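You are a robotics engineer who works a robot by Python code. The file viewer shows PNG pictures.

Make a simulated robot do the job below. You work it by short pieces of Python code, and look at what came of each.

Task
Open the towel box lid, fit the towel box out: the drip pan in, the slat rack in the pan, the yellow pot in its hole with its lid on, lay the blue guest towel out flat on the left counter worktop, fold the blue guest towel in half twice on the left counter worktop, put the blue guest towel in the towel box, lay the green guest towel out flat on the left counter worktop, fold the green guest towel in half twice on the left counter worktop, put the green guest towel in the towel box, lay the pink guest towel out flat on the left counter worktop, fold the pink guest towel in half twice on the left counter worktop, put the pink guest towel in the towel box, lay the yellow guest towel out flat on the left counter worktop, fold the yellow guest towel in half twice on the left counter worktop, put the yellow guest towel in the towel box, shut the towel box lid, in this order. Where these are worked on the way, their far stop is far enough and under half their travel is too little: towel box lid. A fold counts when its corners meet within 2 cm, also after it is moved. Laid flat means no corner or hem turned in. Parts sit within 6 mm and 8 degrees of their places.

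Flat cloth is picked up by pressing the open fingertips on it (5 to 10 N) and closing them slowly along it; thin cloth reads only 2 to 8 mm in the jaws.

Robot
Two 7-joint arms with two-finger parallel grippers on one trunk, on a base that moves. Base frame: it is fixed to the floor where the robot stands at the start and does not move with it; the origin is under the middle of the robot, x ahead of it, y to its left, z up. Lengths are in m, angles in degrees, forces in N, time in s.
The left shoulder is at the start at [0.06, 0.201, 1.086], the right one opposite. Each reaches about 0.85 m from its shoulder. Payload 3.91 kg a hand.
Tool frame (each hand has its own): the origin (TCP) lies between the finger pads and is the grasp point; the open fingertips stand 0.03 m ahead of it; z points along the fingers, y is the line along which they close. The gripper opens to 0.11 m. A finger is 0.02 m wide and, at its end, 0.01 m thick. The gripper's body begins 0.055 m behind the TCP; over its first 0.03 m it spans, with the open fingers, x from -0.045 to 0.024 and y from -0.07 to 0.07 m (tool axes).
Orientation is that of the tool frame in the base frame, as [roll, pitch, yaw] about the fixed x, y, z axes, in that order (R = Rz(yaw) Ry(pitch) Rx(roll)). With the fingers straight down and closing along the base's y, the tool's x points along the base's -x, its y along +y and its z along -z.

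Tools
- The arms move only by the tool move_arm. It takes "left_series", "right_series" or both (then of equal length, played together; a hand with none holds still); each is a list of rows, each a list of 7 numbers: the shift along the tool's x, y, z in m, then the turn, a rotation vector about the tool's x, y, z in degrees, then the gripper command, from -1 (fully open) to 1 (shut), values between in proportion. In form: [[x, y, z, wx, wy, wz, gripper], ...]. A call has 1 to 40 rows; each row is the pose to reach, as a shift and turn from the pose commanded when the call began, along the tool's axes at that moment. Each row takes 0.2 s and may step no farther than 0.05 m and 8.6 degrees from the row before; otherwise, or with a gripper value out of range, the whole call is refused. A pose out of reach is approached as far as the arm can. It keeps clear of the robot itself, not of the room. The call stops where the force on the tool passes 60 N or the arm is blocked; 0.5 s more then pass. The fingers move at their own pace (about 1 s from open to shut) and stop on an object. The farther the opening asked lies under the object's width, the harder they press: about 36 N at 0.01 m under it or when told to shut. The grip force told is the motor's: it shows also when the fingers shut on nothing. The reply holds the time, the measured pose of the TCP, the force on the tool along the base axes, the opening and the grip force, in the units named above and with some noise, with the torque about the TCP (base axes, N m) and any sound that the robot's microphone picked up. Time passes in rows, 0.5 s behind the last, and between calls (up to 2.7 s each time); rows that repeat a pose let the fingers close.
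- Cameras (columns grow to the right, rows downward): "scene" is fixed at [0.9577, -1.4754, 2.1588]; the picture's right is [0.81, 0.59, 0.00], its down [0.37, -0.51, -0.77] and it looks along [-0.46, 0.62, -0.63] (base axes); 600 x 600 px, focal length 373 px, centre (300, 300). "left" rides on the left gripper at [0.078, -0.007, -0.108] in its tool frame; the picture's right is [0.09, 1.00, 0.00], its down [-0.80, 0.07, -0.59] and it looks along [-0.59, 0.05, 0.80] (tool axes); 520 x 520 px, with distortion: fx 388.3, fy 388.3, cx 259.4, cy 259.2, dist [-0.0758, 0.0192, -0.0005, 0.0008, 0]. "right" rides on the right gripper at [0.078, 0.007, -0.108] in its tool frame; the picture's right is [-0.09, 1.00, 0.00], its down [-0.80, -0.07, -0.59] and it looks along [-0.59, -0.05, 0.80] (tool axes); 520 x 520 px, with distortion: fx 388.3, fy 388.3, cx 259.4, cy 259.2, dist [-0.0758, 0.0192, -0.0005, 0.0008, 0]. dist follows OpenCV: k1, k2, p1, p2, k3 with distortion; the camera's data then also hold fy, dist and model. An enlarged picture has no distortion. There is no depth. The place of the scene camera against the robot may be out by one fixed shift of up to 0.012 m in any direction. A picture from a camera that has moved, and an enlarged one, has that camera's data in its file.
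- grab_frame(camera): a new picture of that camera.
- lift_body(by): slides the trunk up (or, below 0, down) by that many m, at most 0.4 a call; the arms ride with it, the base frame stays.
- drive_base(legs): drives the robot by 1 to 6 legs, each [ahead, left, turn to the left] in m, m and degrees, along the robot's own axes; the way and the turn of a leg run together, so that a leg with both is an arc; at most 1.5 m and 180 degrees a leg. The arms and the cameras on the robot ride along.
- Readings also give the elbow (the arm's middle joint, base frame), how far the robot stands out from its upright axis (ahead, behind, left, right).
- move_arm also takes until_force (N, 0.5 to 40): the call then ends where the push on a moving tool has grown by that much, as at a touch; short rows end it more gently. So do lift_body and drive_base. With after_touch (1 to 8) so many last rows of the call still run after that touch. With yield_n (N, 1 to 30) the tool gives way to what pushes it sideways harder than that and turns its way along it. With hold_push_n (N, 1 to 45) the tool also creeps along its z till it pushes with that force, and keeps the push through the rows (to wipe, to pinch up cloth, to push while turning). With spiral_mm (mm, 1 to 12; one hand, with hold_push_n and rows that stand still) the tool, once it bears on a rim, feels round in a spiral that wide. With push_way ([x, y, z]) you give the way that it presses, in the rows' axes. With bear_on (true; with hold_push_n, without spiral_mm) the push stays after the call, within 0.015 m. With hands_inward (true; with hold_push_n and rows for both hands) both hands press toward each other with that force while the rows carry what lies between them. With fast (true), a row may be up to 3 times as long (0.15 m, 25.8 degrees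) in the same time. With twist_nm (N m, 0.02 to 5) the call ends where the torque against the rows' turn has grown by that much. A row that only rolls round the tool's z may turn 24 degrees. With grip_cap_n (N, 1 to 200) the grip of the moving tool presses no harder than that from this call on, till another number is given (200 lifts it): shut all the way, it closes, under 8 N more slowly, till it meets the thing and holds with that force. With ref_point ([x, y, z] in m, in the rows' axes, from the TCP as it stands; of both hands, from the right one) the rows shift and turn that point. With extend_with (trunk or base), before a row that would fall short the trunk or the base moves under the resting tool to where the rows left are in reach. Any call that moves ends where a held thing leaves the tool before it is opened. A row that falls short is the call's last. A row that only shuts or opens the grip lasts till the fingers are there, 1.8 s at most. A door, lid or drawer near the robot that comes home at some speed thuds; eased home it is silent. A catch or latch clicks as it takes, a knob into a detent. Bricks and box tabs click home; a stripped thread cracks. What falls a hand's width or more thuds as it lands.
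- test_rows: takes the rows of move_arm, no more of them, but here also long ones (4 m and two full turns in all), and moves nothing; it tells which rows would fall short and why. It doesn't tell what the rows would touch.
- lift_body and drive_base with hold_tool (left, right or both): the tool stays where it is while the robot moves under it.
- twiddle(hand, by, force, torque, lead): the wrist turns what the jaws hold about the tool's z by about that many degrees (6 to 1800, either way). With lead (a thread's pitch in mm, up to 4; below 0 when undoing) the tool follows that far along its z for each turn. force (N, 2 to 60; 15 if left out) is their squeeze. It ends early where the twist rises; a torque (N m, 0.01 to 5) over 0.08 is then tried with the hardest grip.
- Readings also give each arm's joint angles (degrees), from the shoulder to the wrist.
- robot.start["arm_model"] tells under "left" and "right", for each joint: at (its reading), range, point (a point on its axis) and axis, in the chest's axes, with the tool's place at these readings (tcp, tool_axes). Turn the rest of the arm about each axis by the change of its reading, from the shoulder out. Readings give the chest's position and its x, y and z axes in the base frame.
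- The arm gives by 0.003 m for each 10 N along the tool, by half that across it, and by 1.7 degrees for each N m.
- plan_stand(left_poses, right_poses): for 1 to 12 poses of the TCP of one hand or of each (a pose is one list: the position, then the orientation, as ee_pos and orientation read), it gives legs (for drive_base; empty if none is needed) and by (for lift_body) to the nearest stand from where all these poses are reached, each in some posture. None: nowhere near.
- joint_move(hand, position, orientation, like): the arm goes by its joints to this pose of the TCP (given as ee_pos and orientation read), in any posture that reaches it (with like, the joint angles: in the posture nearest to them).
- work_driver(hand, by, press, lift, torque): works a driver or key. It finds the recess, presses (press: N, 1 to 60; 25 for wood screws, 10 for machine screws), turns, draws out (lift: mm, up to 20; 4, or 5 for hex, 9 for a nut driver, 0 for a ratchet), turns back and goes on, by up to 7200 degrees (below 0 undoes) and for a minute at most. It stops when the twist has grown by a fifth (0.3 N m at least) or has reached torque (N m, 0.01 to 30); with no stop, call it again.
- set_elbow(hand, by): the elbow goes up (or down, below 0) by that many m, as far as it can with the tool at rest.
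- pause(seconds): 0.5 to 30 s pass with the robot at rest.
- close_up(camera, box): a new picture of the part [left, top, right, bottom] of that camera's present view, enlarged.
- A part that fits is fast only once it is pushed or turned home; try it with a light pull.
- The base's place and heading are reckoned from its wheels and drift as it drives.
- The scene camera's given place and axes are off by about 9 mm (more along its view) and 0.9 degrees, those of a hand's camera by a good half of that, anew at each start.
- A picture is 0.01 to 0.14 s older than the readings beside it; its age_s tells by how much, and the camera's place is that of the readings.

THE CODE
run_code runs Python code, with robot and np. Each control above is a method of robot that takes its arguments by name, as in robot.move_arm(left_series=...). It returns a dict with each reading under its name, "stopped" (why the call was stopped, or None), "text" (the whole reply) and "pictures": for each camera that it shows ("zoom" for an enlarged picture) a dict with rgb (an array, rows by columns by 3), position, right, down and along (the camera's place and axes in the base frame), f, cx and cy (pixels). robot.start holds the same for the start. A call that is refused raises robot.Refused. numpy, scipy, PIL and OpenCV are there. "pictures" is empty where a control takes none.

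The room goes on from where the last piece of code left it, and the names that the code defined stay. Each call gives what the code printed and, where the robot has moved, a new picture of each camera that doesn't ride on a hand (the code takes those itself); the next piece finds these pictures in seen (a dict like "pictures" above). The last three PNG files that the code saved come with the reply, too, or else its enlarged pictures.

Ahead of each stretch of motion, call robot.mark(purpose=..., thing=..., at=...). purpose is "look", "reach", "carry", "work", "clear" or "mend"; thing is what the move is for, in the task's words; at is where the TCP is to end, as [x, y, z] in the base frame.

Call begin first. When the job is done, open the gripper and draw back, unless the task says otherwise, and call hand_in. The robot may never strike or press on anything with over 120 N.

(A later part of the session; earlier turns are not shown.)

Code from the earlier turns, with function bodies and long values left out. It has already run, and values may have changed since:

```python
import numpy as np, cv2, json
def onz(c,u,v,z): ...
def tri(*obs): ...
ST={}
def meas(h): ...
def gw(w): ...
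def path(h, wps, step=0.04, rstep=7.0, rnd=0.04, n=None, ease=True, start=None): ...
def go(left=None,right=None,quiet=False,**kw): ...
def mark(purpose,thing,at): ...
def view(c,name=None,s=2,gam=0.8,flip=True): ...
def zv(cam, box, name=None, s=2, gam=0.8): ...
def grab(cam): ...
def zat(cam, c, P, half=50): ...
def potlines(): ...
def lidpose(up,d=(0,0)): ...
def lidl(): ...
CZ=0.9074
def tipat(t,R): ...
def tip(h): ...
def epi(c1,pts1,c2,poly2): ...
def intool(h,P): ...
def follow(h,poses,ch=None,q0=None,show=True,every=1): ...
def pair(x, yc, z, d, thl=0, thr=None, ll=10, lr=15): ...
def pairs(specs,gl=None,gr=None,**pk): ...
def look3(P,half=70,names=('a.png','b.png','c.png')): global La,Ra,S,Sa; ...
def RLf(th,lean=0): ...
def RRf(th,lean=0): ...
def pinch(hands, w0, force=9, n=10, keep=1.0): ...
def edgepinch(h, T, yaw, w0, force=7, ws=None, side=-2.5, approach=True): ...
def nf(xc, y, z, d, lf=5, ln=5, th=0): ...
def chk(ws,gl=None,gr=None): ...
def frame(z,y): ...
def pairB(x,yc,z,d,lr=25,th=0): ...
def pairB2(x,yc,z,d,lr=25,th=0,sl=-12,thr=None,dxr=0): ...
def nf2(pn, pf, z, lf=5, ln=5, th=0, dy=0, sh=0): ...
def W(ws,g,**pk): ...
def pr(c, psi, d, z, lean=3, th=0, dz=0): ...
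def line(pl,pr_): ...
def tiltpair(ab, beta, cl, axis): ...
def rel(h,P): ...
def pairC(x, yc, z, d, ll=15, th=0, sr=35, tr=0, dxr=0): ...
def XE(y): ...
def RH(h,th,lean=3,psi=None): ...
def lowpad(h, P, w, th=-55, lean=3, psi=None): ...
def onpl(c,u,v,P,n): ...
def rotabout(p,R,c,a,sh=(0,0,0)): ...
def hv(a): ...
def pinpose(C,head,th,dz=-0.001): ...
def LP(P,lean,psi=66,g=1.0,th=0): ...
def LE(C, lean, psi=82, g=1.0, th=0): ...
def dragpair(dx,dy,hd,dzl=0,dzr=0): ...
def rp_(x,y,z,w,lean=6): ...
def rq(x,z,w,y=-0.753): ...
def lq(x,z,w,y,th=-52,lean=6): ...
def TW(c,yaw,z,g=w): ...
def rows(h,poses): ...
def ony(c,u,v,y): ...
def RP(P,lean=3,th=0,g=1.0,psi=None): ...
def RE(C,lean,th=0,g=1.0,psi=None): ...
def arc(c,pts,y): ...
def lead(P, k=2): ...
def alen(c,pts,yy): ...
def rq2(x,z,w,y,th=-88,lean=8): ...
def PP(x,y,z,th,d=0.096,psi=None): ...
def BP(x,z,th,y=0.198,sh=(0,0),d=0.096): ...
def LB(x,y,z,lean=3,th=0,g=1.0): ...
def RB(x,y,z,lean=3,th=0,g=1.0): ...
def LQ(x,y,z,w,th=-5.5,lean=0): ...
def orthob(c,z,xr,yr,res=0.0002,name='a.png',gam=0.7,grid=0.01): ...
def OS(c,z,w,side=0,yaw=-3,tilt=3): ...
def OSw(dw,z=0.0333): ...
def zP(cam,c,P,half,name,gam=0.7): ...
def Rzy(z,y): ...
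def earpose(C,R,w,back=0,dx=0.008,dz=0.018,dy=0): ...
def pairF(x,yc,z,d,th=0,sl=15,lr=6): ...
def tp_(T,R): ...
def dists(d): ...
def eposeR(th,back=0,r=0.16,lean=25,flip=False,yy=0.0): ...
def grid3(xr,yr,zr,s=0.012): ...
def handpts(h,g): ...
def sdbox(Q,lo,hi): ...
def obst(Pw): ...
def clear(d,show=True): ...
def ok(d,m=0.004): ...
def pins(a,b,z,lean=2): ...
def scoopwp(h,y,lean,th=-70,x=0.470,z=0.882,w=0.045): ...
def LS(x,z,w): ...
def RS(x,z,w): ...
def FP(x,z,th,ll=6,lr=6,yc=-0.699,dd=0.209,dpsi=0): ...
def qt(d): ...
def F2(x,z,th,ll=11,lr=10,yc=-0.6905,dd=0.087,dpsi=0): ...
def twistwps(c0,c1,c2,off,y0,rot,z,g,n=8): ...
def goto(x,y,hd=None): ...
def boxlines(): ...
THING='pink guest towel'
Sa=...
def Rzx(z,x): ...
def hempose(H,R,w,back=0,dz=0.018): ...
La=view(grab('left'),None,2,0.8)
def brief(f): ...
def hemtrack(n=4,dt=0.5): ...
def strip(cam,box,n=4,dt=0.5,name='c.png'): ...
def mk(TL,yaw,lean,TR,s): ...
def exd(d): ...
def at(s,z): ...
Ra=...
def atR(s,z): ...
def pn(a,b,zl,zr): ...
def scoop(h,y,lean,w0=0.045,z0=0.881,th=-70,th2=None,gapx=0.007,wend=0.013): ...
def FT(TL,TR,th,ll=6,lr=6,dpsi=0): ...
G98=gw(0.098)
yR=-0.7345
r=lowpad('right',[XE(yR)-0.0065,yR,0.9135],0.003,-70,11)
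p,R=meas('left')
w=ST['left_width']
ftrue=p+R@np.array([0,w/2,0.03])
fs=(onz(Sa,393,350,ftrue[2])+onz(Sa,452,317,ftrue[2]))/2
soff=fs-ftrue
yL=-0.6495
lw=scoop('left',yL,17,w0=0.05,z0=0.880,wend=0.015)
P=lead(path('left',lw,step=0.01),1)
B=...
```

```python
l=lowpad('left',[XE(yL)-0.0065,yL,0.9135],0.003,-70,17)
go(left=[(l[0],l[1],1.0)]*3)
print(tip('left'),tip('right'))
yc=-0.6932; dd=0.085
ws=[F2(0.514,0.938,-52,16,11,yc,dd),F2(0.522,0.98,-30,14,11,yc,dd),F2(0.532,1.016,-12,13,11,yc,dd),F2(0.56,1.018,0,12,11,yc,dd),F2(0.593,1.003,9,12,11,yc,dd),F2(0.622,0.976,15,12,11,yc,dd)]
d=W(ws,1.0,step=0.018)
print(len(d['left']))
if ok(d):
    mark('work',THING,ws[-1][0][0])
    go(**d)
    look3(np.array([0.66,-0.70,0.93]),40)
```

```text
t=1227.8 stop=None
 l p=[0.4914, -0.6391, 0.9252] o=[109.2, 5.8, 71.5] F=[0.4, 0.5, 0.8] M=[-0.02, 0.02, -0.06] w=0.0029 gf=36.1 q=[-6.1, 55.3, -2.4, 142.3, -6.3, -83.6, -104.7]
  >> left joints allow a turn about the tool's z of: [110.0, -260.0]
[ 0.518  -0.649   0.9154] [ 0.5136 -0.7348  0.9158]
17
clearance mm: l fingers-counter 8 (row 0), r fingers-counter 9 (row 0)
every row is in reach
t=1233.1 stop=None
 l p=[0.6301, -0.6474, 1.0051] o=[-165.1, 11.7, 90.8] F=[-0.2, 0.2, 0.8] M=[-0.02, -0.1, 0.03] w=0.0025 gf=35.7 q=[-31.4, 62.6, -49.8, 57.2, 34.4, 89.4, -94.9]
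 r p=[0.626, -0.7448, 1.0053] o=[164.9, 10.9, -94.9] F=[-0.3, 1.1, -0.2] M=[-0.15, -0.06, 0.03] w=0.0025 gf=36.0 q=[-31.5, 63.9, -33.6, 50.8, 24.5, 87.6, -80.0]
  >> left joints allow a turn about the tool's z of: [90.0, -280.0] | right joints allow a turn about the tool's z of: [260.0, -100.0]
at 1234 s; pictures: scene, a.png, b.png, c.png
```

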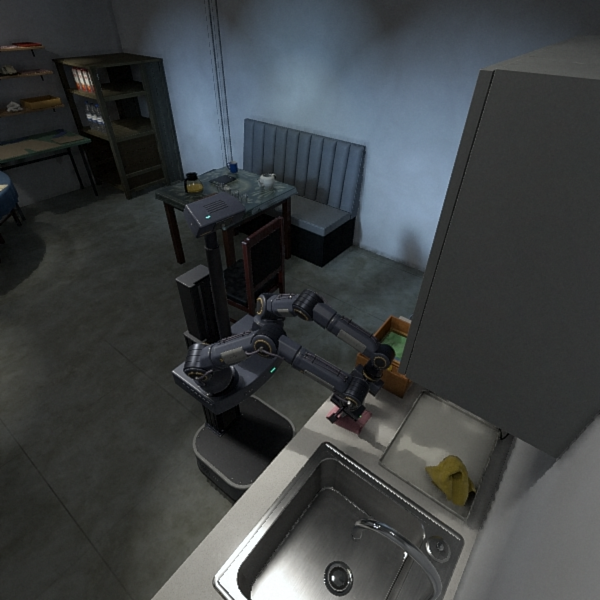

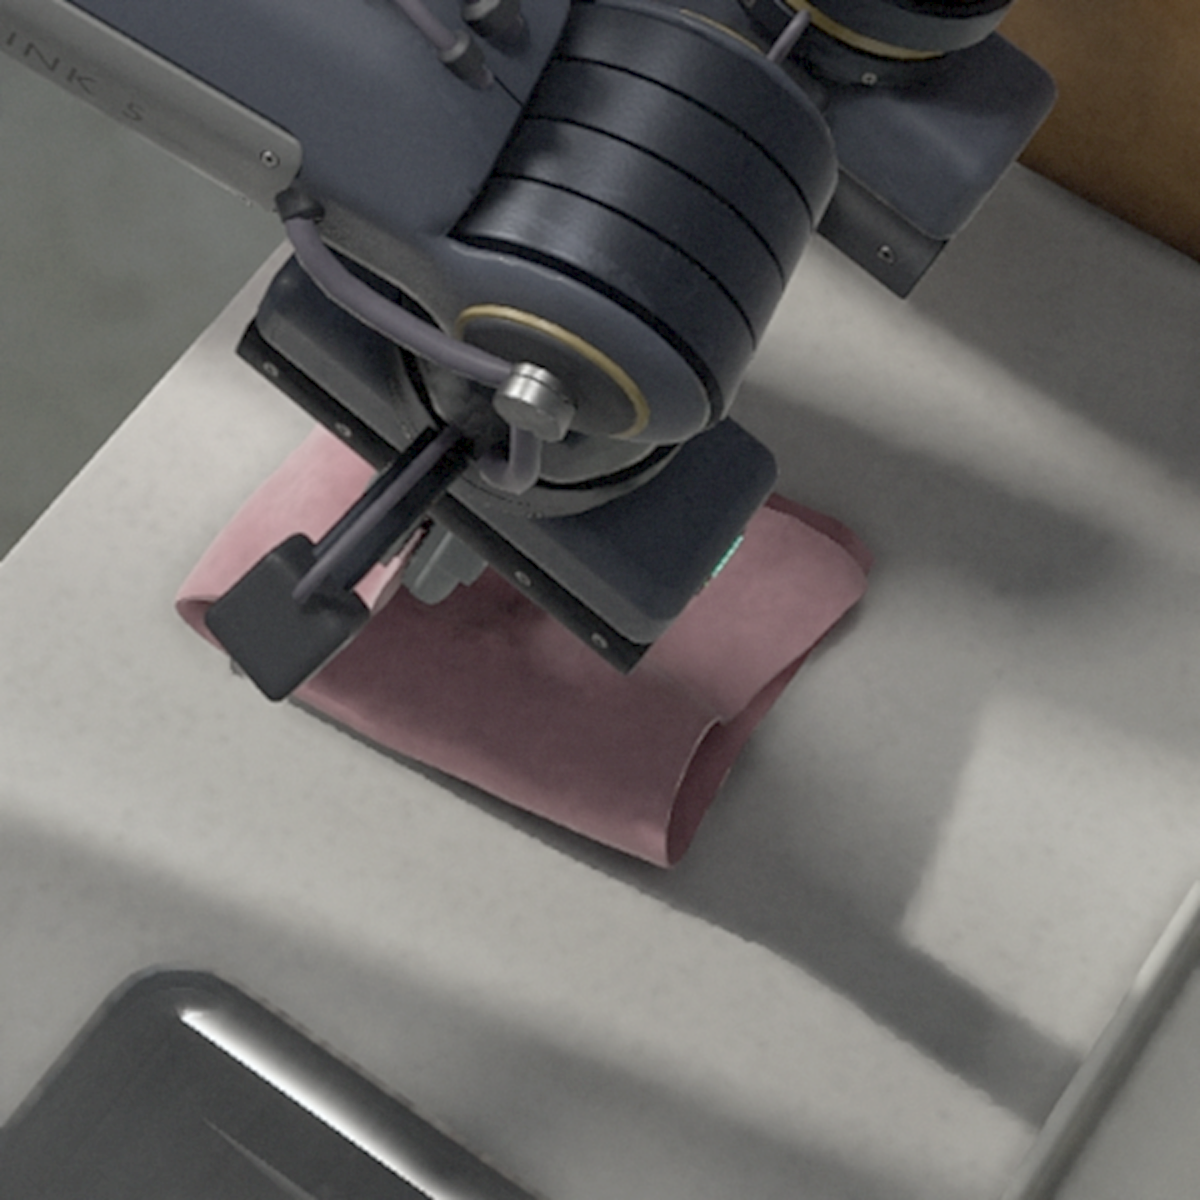

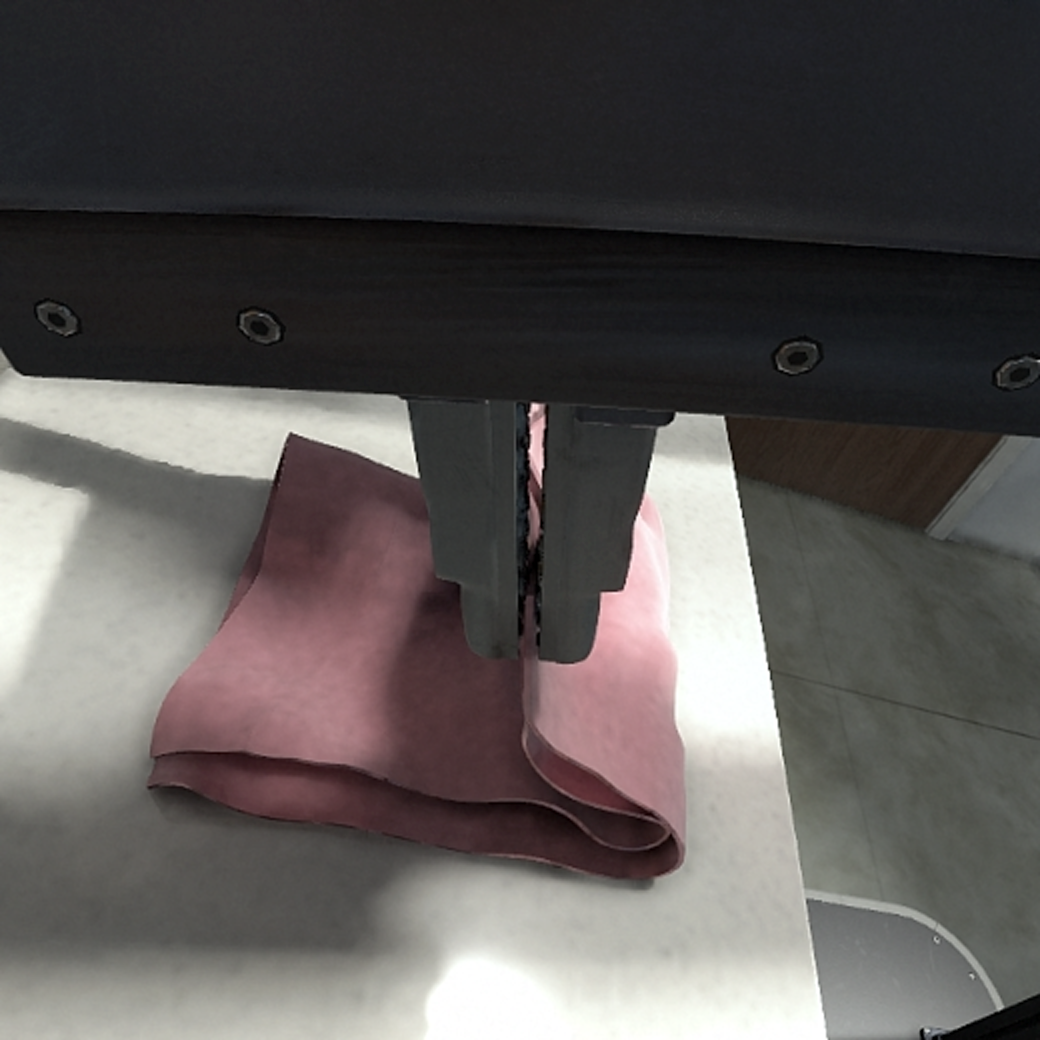

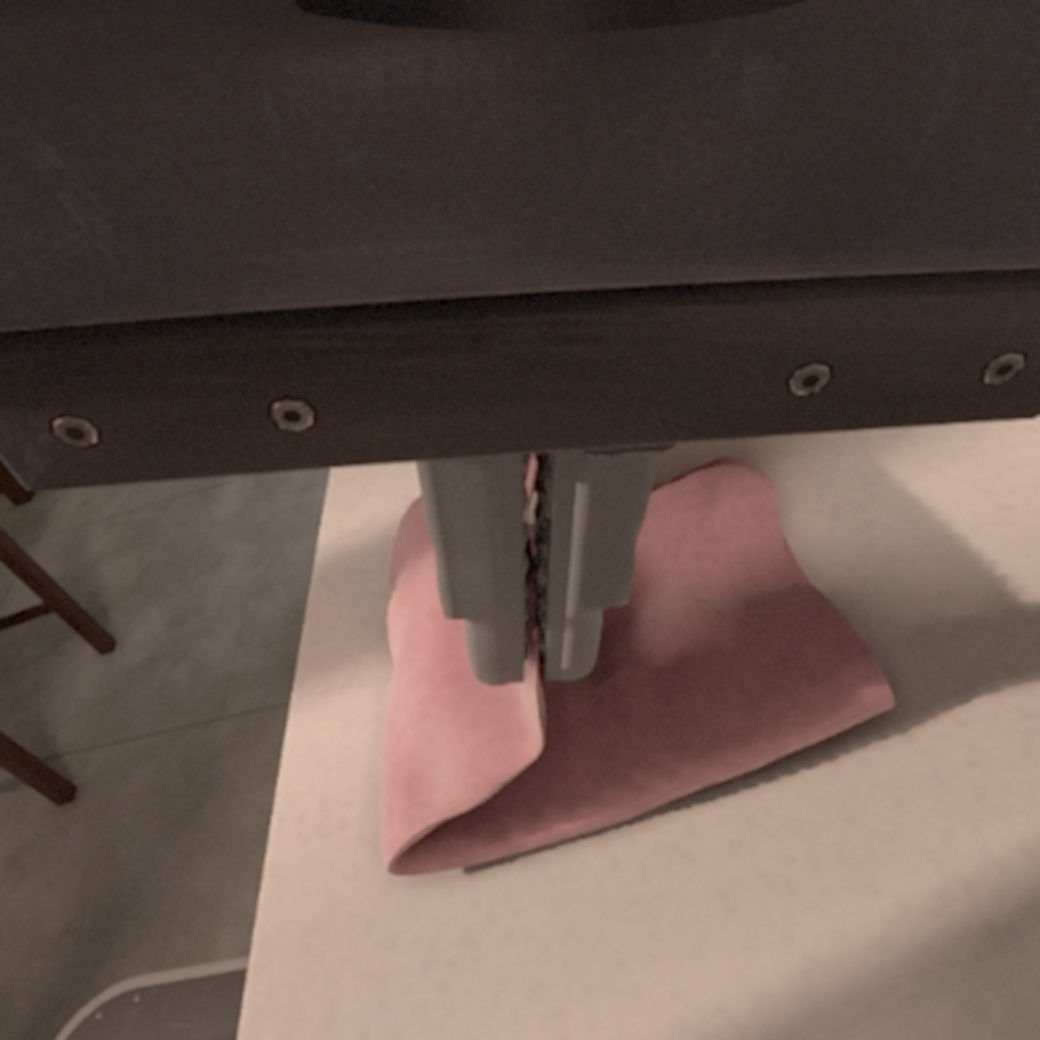

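```python
c2=onz(La,147,788,CZ+0.003); c3=onz(La,150,757,CZ+0.006); Ff,r=tri((La,290,433),(Ra,893,705)); print(c2,c3,Ff,r)
print(tip('left'),tip('right'))
B=zv('left',(440,540,720,900),'b.png',2,0.7)
A=zv('right',(370,560,720,900),'a.png',2,0.7)
```

```text
[ 0.6964 -0.6345  0.9104] [ 0.6979 -0.6407  0.9134] [ 0.6939 -0.7492  0.9306] [0.0003, 0.0003]
[ 0.6225 -0.6534  0.9767] [ 0.6187 -0.7387  0.9769]
at 1238 s; pictures: b.png, a.png
```

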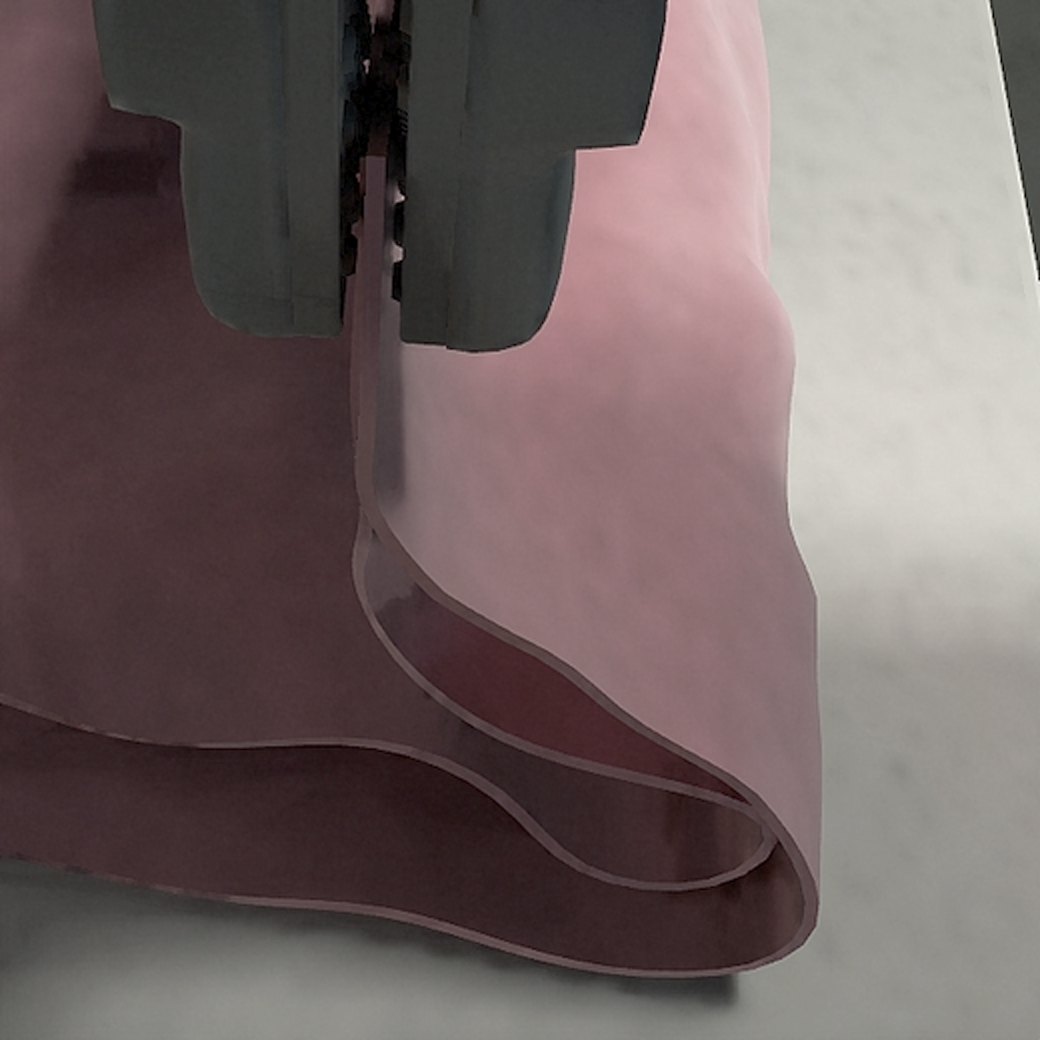

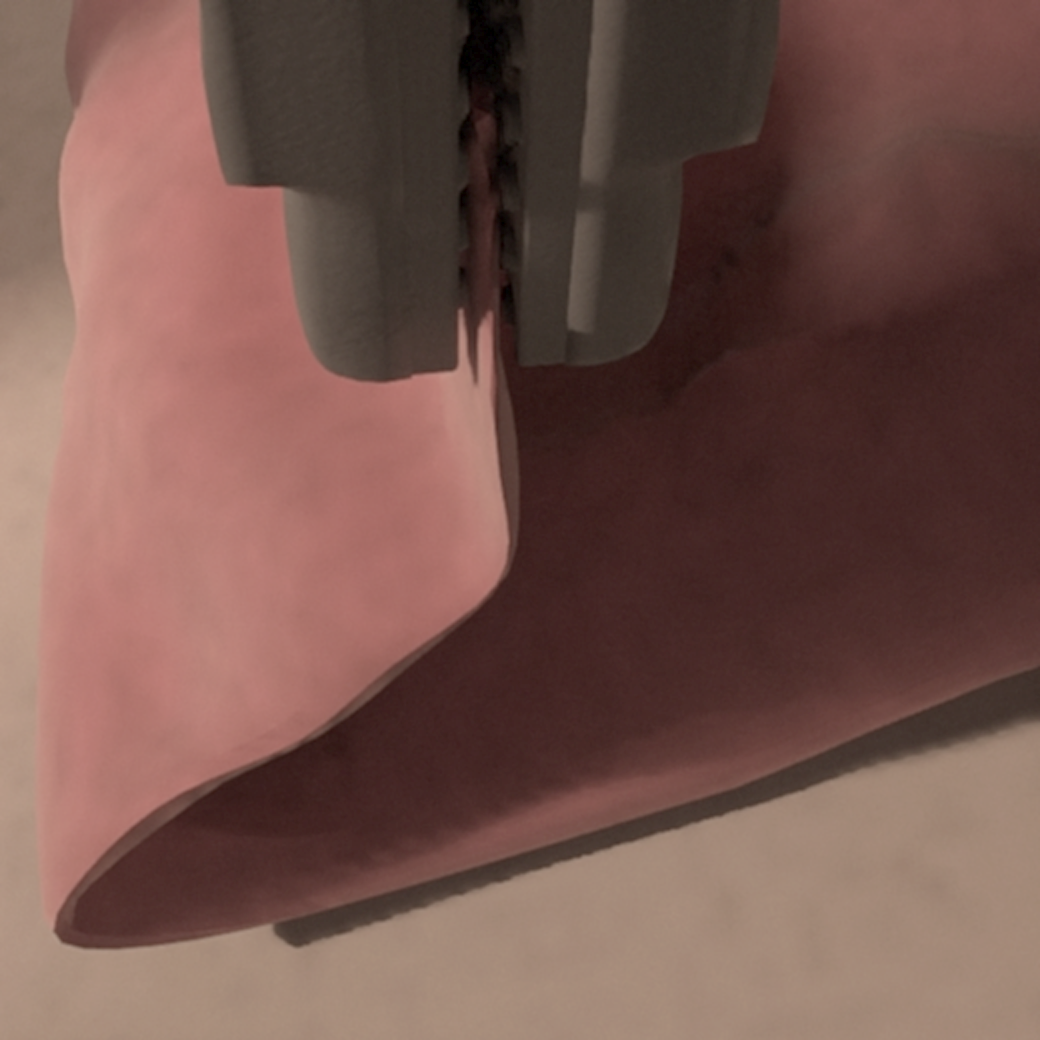

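```python
TLe=np.array([0.675,-0.6510,0.934]); TRe=np.array([0.673,-0.7362,0.936])
dl=np.array([-0.022,-0.0005,0.019])
ws=[FT(TLe+dl,TRe+dl,14,12,11,dpsi=0.5),FT(TLe,TRe,13,12,11,dpsi=1)]
d=W(ws,1.0,step=0.012)
if ok(d):
    mark('work',THING,ws[-1][0][0])
    go(**d)
    look3(np.array([0.66,-0.70,0.93]),35)
    print(tip('left'),tip('right'))
    B=zv('left',(380,540,860,1020),'a.png',2,0.7)
```

```text
clearance mm: l fingers-counter 22 (row 6), r fingers-counter 24 (row 6)
every row is in reach
t=1240.2 stop=None
 l p=[0.6809, -0.6458, 0.9635] o=[-167.0, 11.5, 91.3] F=[-0.4, 0.1, 0.9] M=[-0.01, -0.12, 0.02] w=0.0025 gf=35.9 q=[-23.4, 71.9, -49.1, 41.9, 37.8, 90.5, -92.6]
 r p=[0.6785, -0.7422, 0.9662] o=[166.9, 10.6, -94.0] F=[0.0, 0.7, -0.3] M=[-0.09, -0.01, 0.02] w=0.0025 gf=35.8 q=[-24.1, 75.8, -32.0, 30.6, 24.7, 91.8, -78.3]
  >> left joints allow a turn about the tool's z of: [90.0, -270.0] | right joints allow a turn about the tool's z of: [250.0, -100.0]
[ 0.6743 -0.6518  0.9349] [ 0.6721 -0.7364  0.9375]
at 1240 s; pictures: scene, b.png, c.png, a.png
```

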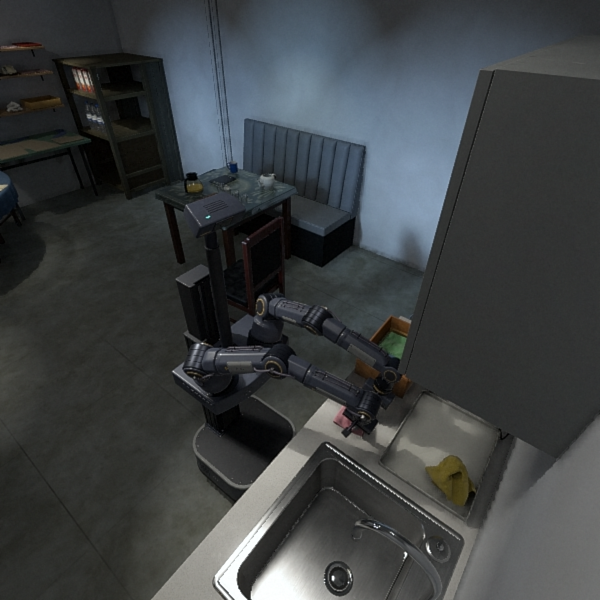

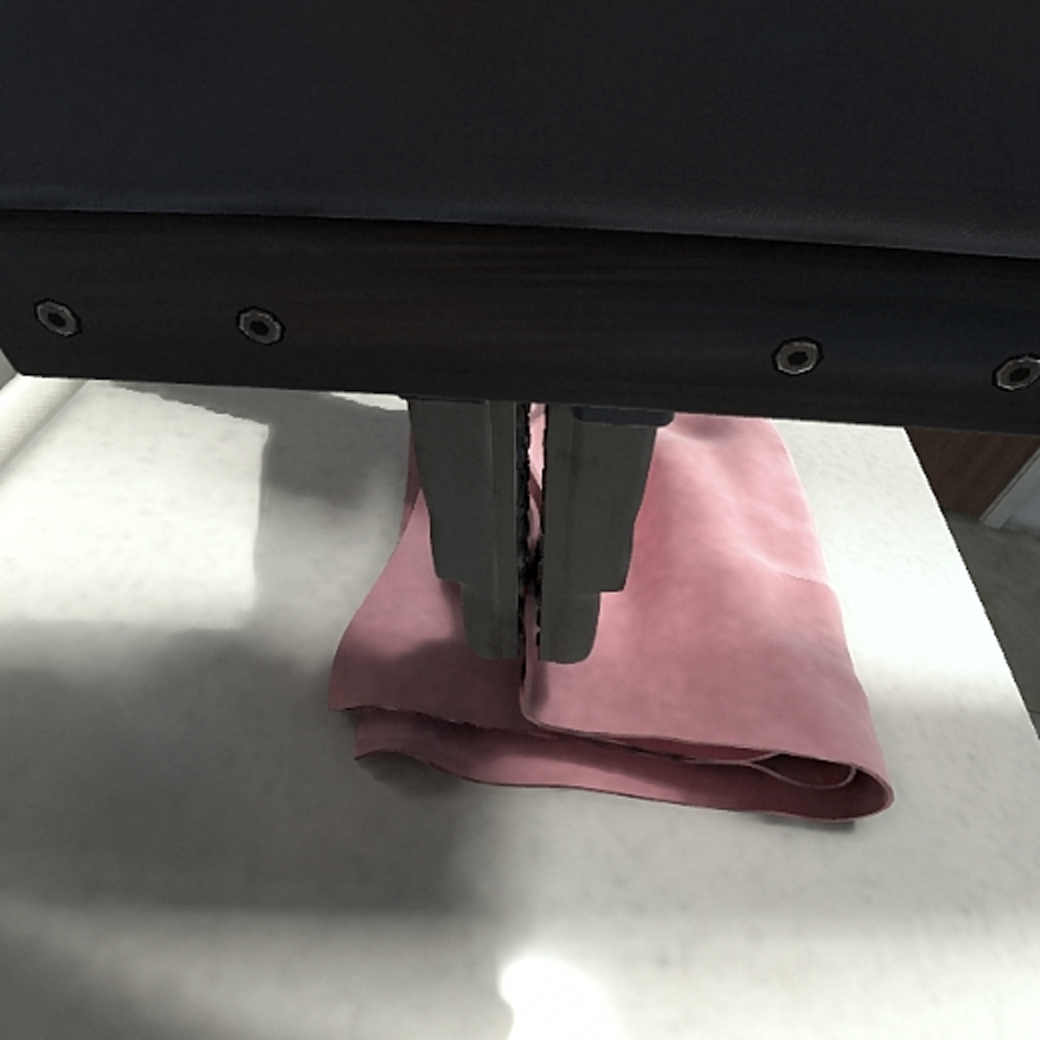

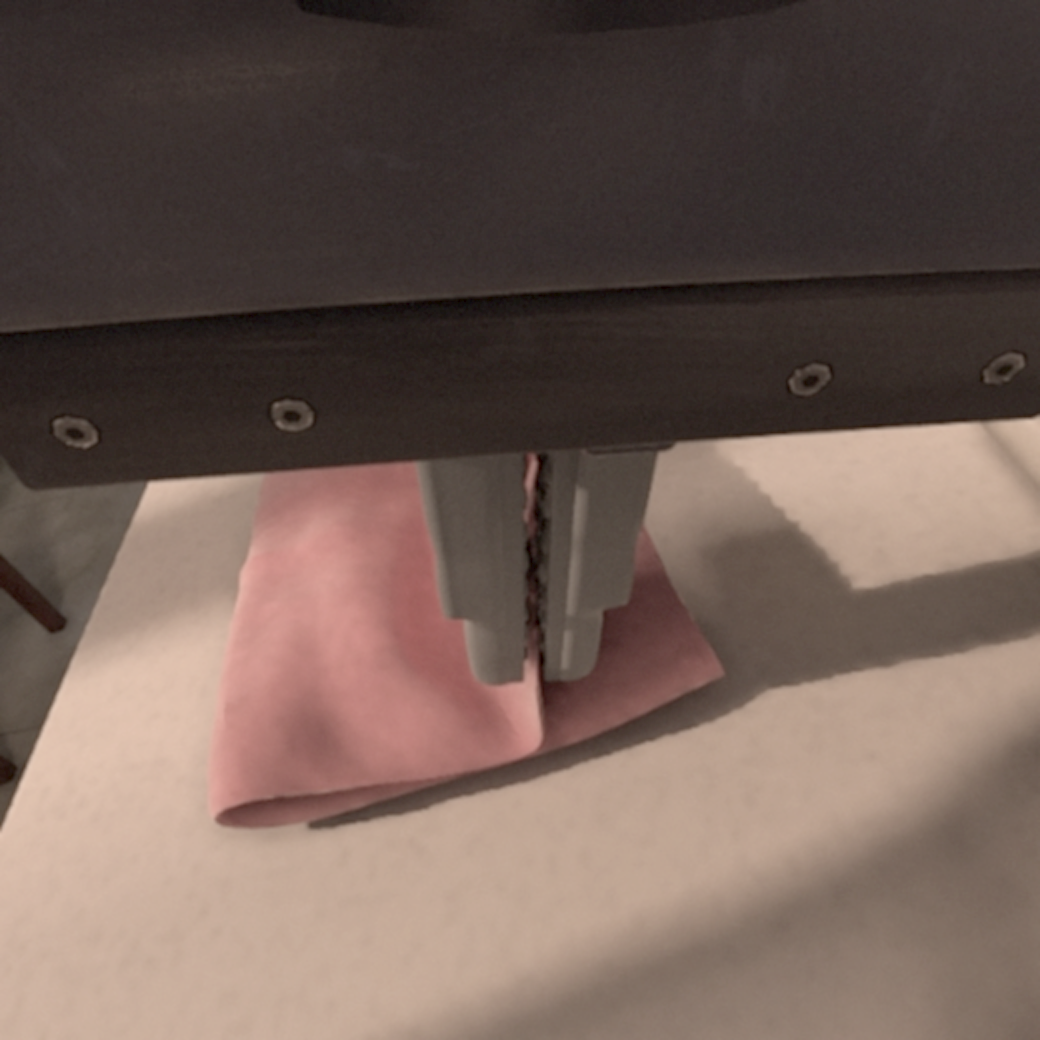

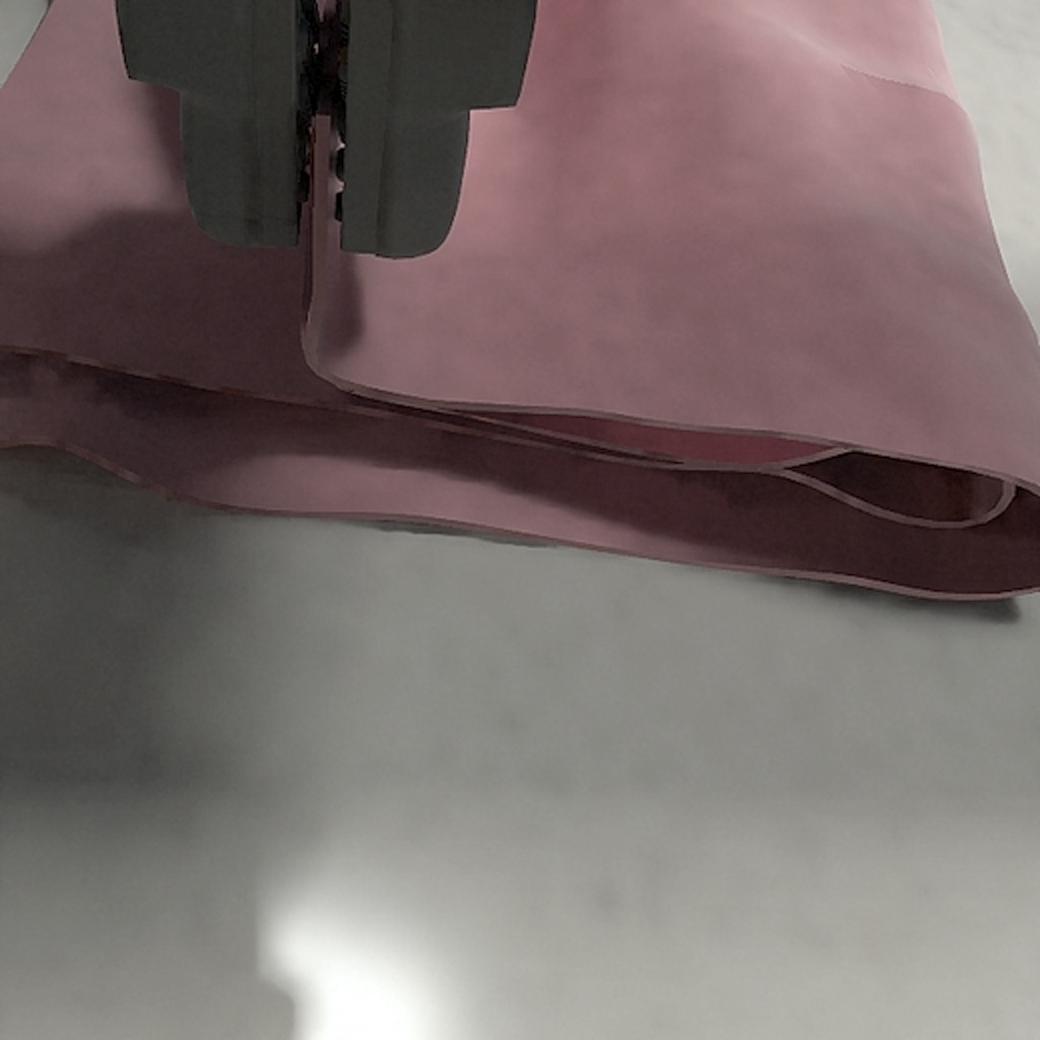

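```python
print('c2',onz(La,355,758,CZ+0.003),'c3',onz(La,328,710,CZ+0.006),'F',onz(Ra,724,674,0.922),onz(Ra,724,674,0.93))
for yy in (-0.636,-0.640):
    print('Lup',alen(B,[(560,411),(440,405),(360,393),(318,370),(310,335),(320,290),(322,117)],yy))
for yy in (-0.75,-0.754):
    print('Rup',alen(Ra,[(440,779),(510,762),(538,748),(542,720),(536,665),(533,625)],yy))
    print('Rlow',alen(Ra,[(440,783),(540,752),(724,674)],yy))
```

```text
c2 [ 0.7034 -0.6276  0.9104] c3 [ 0.7109 -0.6353  0.9134] F [ 0.71   -0.7451  0.922 ] [ 0.7089 -0.7503  0.93  ]
Lup (np.float64(0.06125097737457637), np.float64(0.047192036015304466), array([0.6476, 0.9247]), array([0.6803, 0.9587]))
Lup (np.float64(0.06403420098245804), np.float64(0.049336426102968935), array([0.6452, 0.9188]), array([0.6794, 0.9544]))
Rup (np.float64(0.0639529241451066), np.float64(0.05290709583925485), array([0.6453, 0.9162]), array([0.6765, 0.9589]))
Rlow (np.float64(0.0661070099430319), np.float64(0.06591368310854875), array([0.6447, 0.9146]), array([0.7089, 0.9296]))
Rup (np.float64(0.06104134526511251), np.float64(0.050498399365925734), array([0.6473, 0.9229]), array([0.6771, 0.9637]))
Rlow (np.float64(0.06309736219755947), np.float64(0.06291283693604177), array([0.6468, 0.9214]), array([0.7081, 0.9357]))
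at 1240 s; pictures: none, as the robot has not moved
```

```python
TL2=TLe+[0.005,0.0055,0.007]; TR2=TRe+[0.007,0.0055,0.008]
ws=[FT(TLe+[0.0,0.001,0.005],TRe+[0.0,0.001,0.006],13,12,11,dpsi=1),FT(TLe+[0.003,0.0035,0.007],TRe+[0.004,0.0035,0.008],13,12,11,dpsi=1.5),FT(TL2,TR2,13,12,11,dpsi=2)]
d={'left':[w[0]+(1.0,) for w in ws],'right':[w[1]+(1.0,) for w in ws]}
if ok(d):
    go(**d)
    look3(np.array([0.66,-0.70,0.93]),35)
    print(tip('left'),tip('right'))
    B=zv('left',(300,540,780,1020),'a.png',2,0.7)
```

```text
clearance mm: all over 25
every row is in reach
t=1241.8 stop=None
 l p=[0.6863, -0.6398, 0.9711] o=[-167.0, 11.6, 92.3] F=[-0.3, -0.2, 0.8] M=[0.02, -0.09, 0.0] w=0.0025 gf=36.3 q=[-22.1, 71.8, -49.0, 39.7, 37.7, 92.0, -91.5]
 r p=[0.6847, -0.737, 0.9743] o=[166.9, 10.5, -92.9] F=[-0.2, 0.8, -0.3] M=[-0.11, -0.04, 0.01] w=0.0025 gf=35.7 q=[-22.9, 78.1, -31.6, 23.9, 24.5, 95.8, -77.4]
  >> left joints allow a turn about the tool's z of: [90.0, -270.0] | right joints allow a turn about the tool's z of: [250.0, -100.0]
[ 0.6798 -0.6459  0.9425] [ 0.6782 -0.7313  0.9456]
at 1242 s; pictures: scene, b.png, c.png, a.png
```

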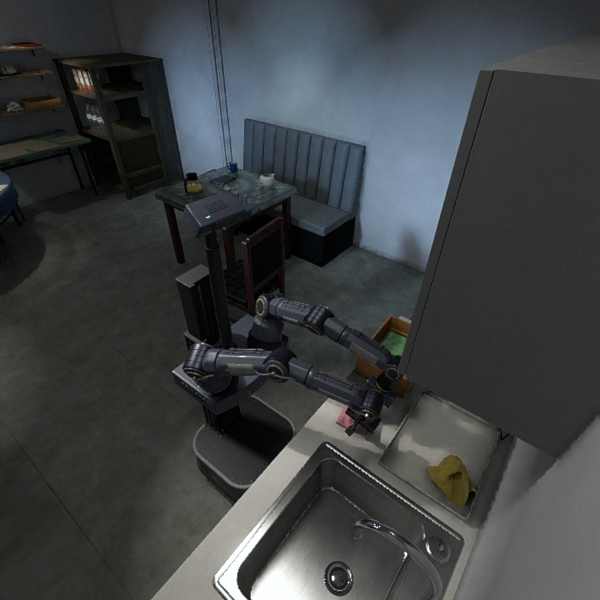

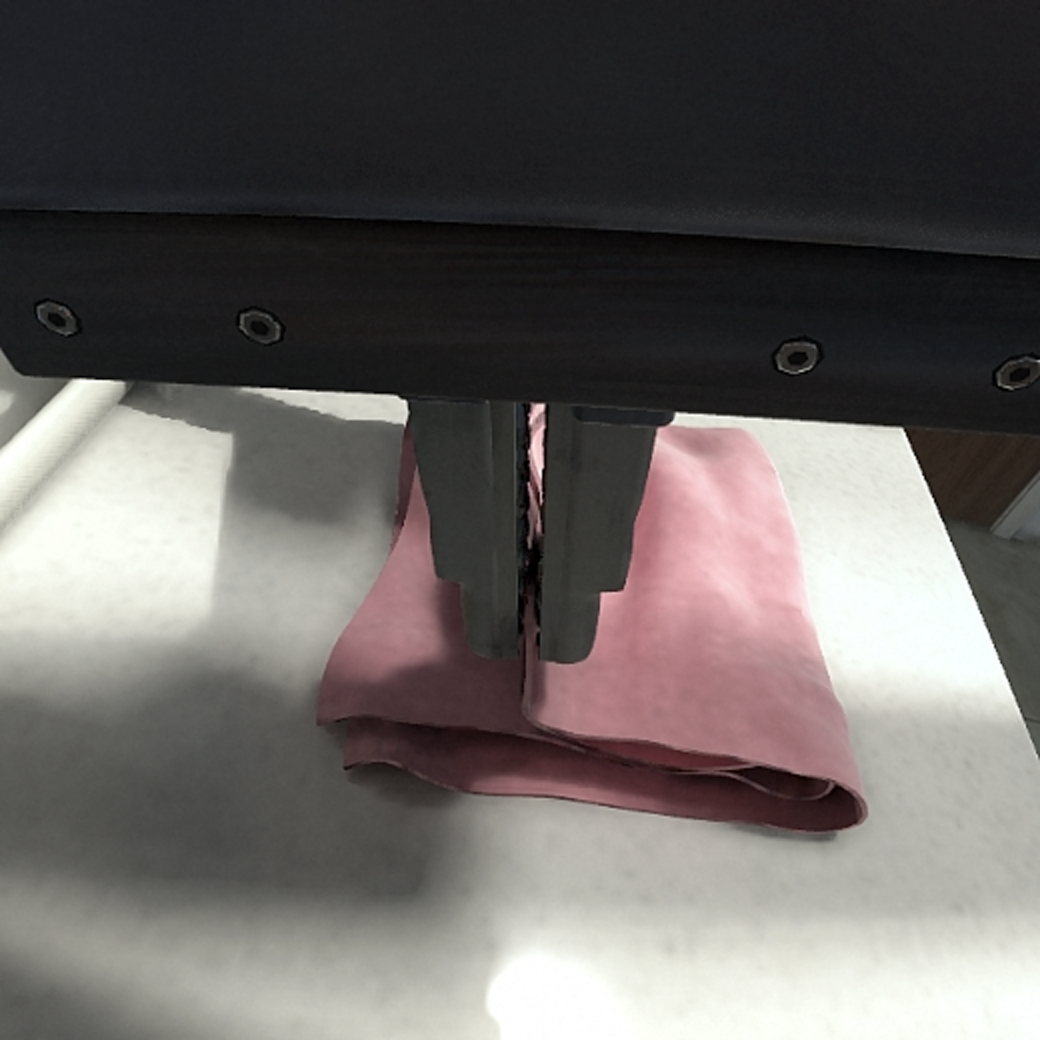

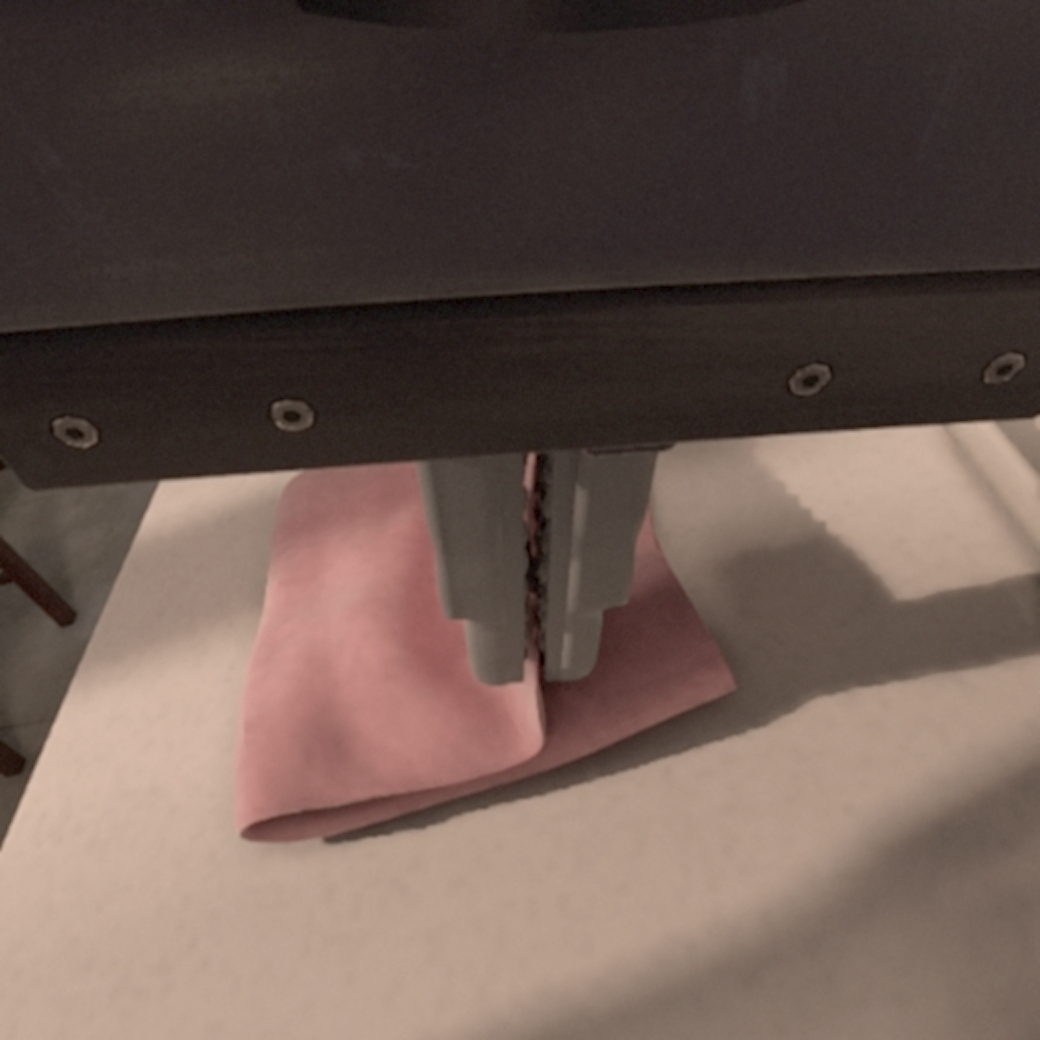

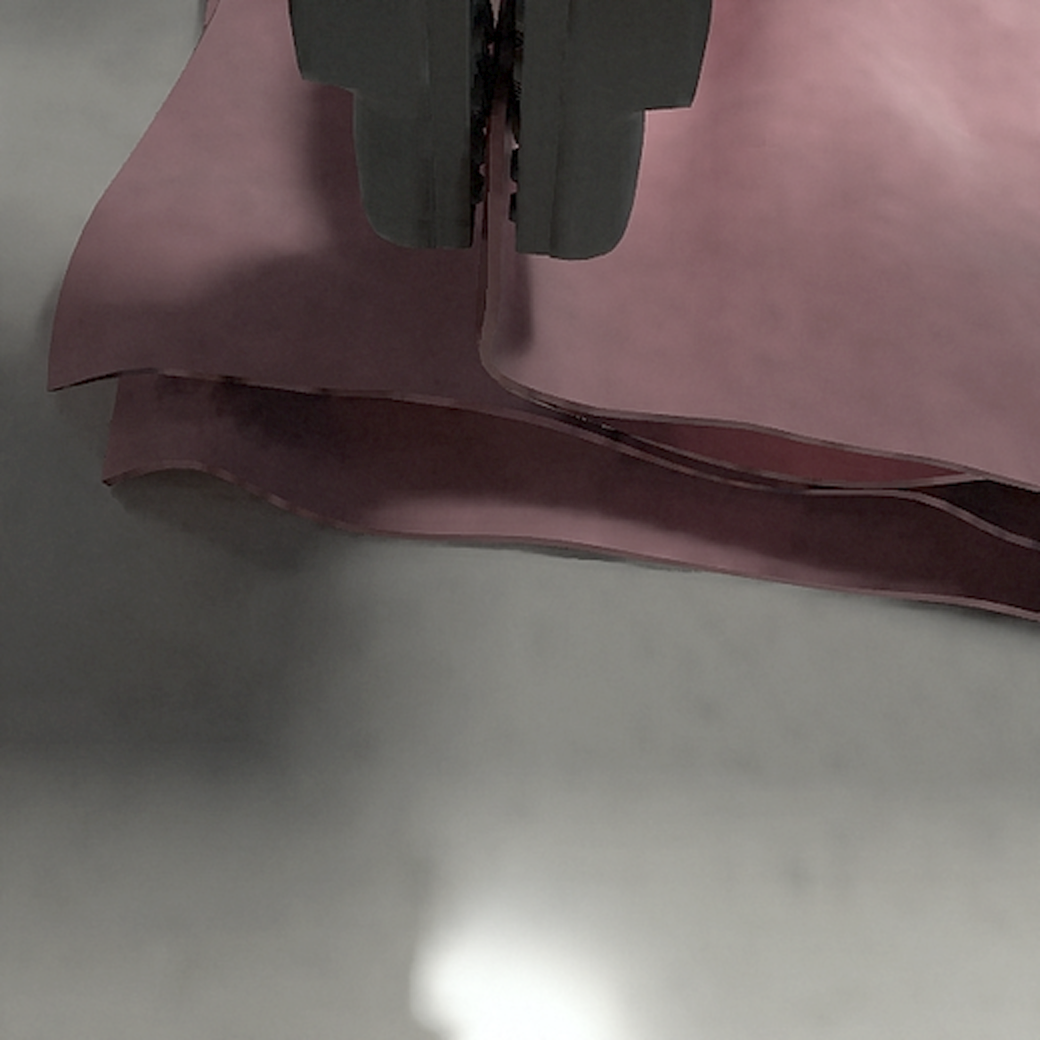

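```python
print('c2',onz(B,107,486,CZ+0.003),'c3',onz(B,50,389,CZ+0.006),onz(B,50,389,CZ+0.012),'F',onz(Ra,735,687,0.922),onz(Ra,735,687,0.93))
for yy in (-0.630,-0.634):
    print('Lup',alen(B,[(800,438),(720,420),(600,410),(520,390),(488,365),(492,320),(498,100)],yy))
    print('Lc3',alen(B,[(800,490),(720,480),(600,435),(450,402),(300,390),(150,372),(50,389)],yy-0.002))
for yy in (-0.745,-0.749):
    print('Rup',alen(Ra,[(400,797),(480,775),(530,757),(544,740),(540,700),(536,665),(533,625)],yy))
    print('Rlow',alen(Ra,[(400,819),(540,772),(735,687)],yy))
print('fold',onz(La,866,815,0.917),onz(Ra,240,832,0.917))
```

```text
c2 [ 0.7101 -0.6225  0.9104] c3 [ 0.718  -0.6298  0.9134] [ 0.7174 -0.6262  0.9194] F [ 0.7187 -0.738   0.922 ] [ 0.7176 -0.743   0.93  ]
Lup (np.float64(0.0697071511145627), np.float64(0.05444694880325608), array([0.6458, 0.9314]), array([0.6858, 0.9684]))
Lc3 (np.float64(0.08065744852739529), np.float64(0.07798938912756817), array([0.6409, 0.9194]), array([0.7183, 0.9097]))
Lup (np.float64(0.07286156278893892), np.float64(0.056910800620365846), array([0.6432, 0.9256]), array([0.685 , 0.9642]))
Lc3 (np.float64(0.08422662987572987), np.float64(0.08144050589513593), array([0.6382, 0.9131]), array([0.719, 0.903]))
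Rup (np.float64(0.07666190849517159), np.float64(0.06375799655924362), array([0.6407, 0.9192]), array([0.683, 0.967]))
Rlow (np.float64(0.083682081963152), np.float64(0.08350451423958567), array([0.6371, 0.9094]), array([0.7171, 0.9331]))
Rup (np.float64(0.07315082177945684), np.float64(0.06083790418046013), array([0.6433, 0.9262]), array([0.6837, 0.9718]))
Rlow (np.float64(0.07984947393014592), np.float64(0.07968003874185808), array([0.6399, 0.9169]), array([0.7163, 0.9395]))
fold [ 0.5925 -0.6318  0.917 ] [ 0.6002 -0.7443  0.917 ]
at 1242 s; pictures: none, as the robot has not moved
```

```python
g=gw(0.027)
a0_=FT(TL2+[0.0035,0.002,-0.003],TR2+[0.003,0.002,-0.003],13,12,11,dpsi=2)
a1_=FT(TL2+[0.006,0.002,-0.004],TR2+[0.0045,0.002,-0.004],12,12,11,dpsi=2)
d={'left':[a0_[0]+(1.0,)]+[a1_[0]+(g,)]*4,'right':[a0_[1]+(1.0,)]+[a1_[1]+(g,)]*4}
if ok(d):
    go(**d)
    ws=[FT(TL2+[0.006,0.002,0.018],TR2+[0.005,0.0,0.018],8,12,11,dpsi=2),FT(TL2+[-0.012,0.008,0.05],TR2+[-0.015,-0.02,0.05],0,8,9,dpsi=1)]
    d=W(ws,g,step=0.018)
    if ok(d):
        mark('clear',THING,ws[-1][0][0])
        go(**d)
        look3(np.array([0.66,-0.69,0.92]),32)
```

```text
clearance mm: l fingers-counter 23 (row 1)
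every row is in reach
t=1242.9 stop=None
 l p=[0.6914, -0.6376, 0.9667] o=[-167.6, 11.7, 92.2] F=[-0.1, 0.1, 0.8] M=[0.0, -0.04, 0.02] w=0.0266 gf=0.1 q=[-21.3, 72.4, -48.8, 38.7, 37.8, 91.5, -91.6]
 r p=[0.6889, -0.7356, 0.9704] o=[167.9, 10.7, -92.6] F=[0.0, 0.9, 0.0] M=[-0.13, 0.01, 0.03] w=0.0266 gf=0.0 q=[-22.8, 78.5, -31.5, 23.6, 24.5, 94.6, -77.6]
  >> left joints allow a turn about the tool's z of: [90.0, -270.0] | right joints allow a turn about the tool's z of: [250.0, -100.0]
clearance mm: all over 25
every row is in reach
t=1244.7 stop=None
 l p=[0.6667, -0.6333, 1.0215] o=[179.9, 8.1, 88.7] F=[-0.2, 0.4, 0.5] M=[-0.05, -0.04, 0.01] w=0.0266 gf=0.0 q=[-34.9, 59.7, -53.3, 60.5, 32.9, 76.2, -97.2]
 r p=[0.6624, -0.7562, 1.0251] o=[-179.8, 9.2, -91.1] F=[-0.1, 0.7, -0.3] M=[-0.09, 0.01, -0.02] w=0.0266 gf=0.0 q=[-35.0, 60.4, -37.4, 54.2, 22.1, 75.1, -83.8]
  >> left joints allow a turn about the tool's z of: [90.0, -280.0] | right joints allow a turn about the tool's z of: [270.0, -100.0]
at 1245 s; pictures: scene, a.png, b.png, c.png
```

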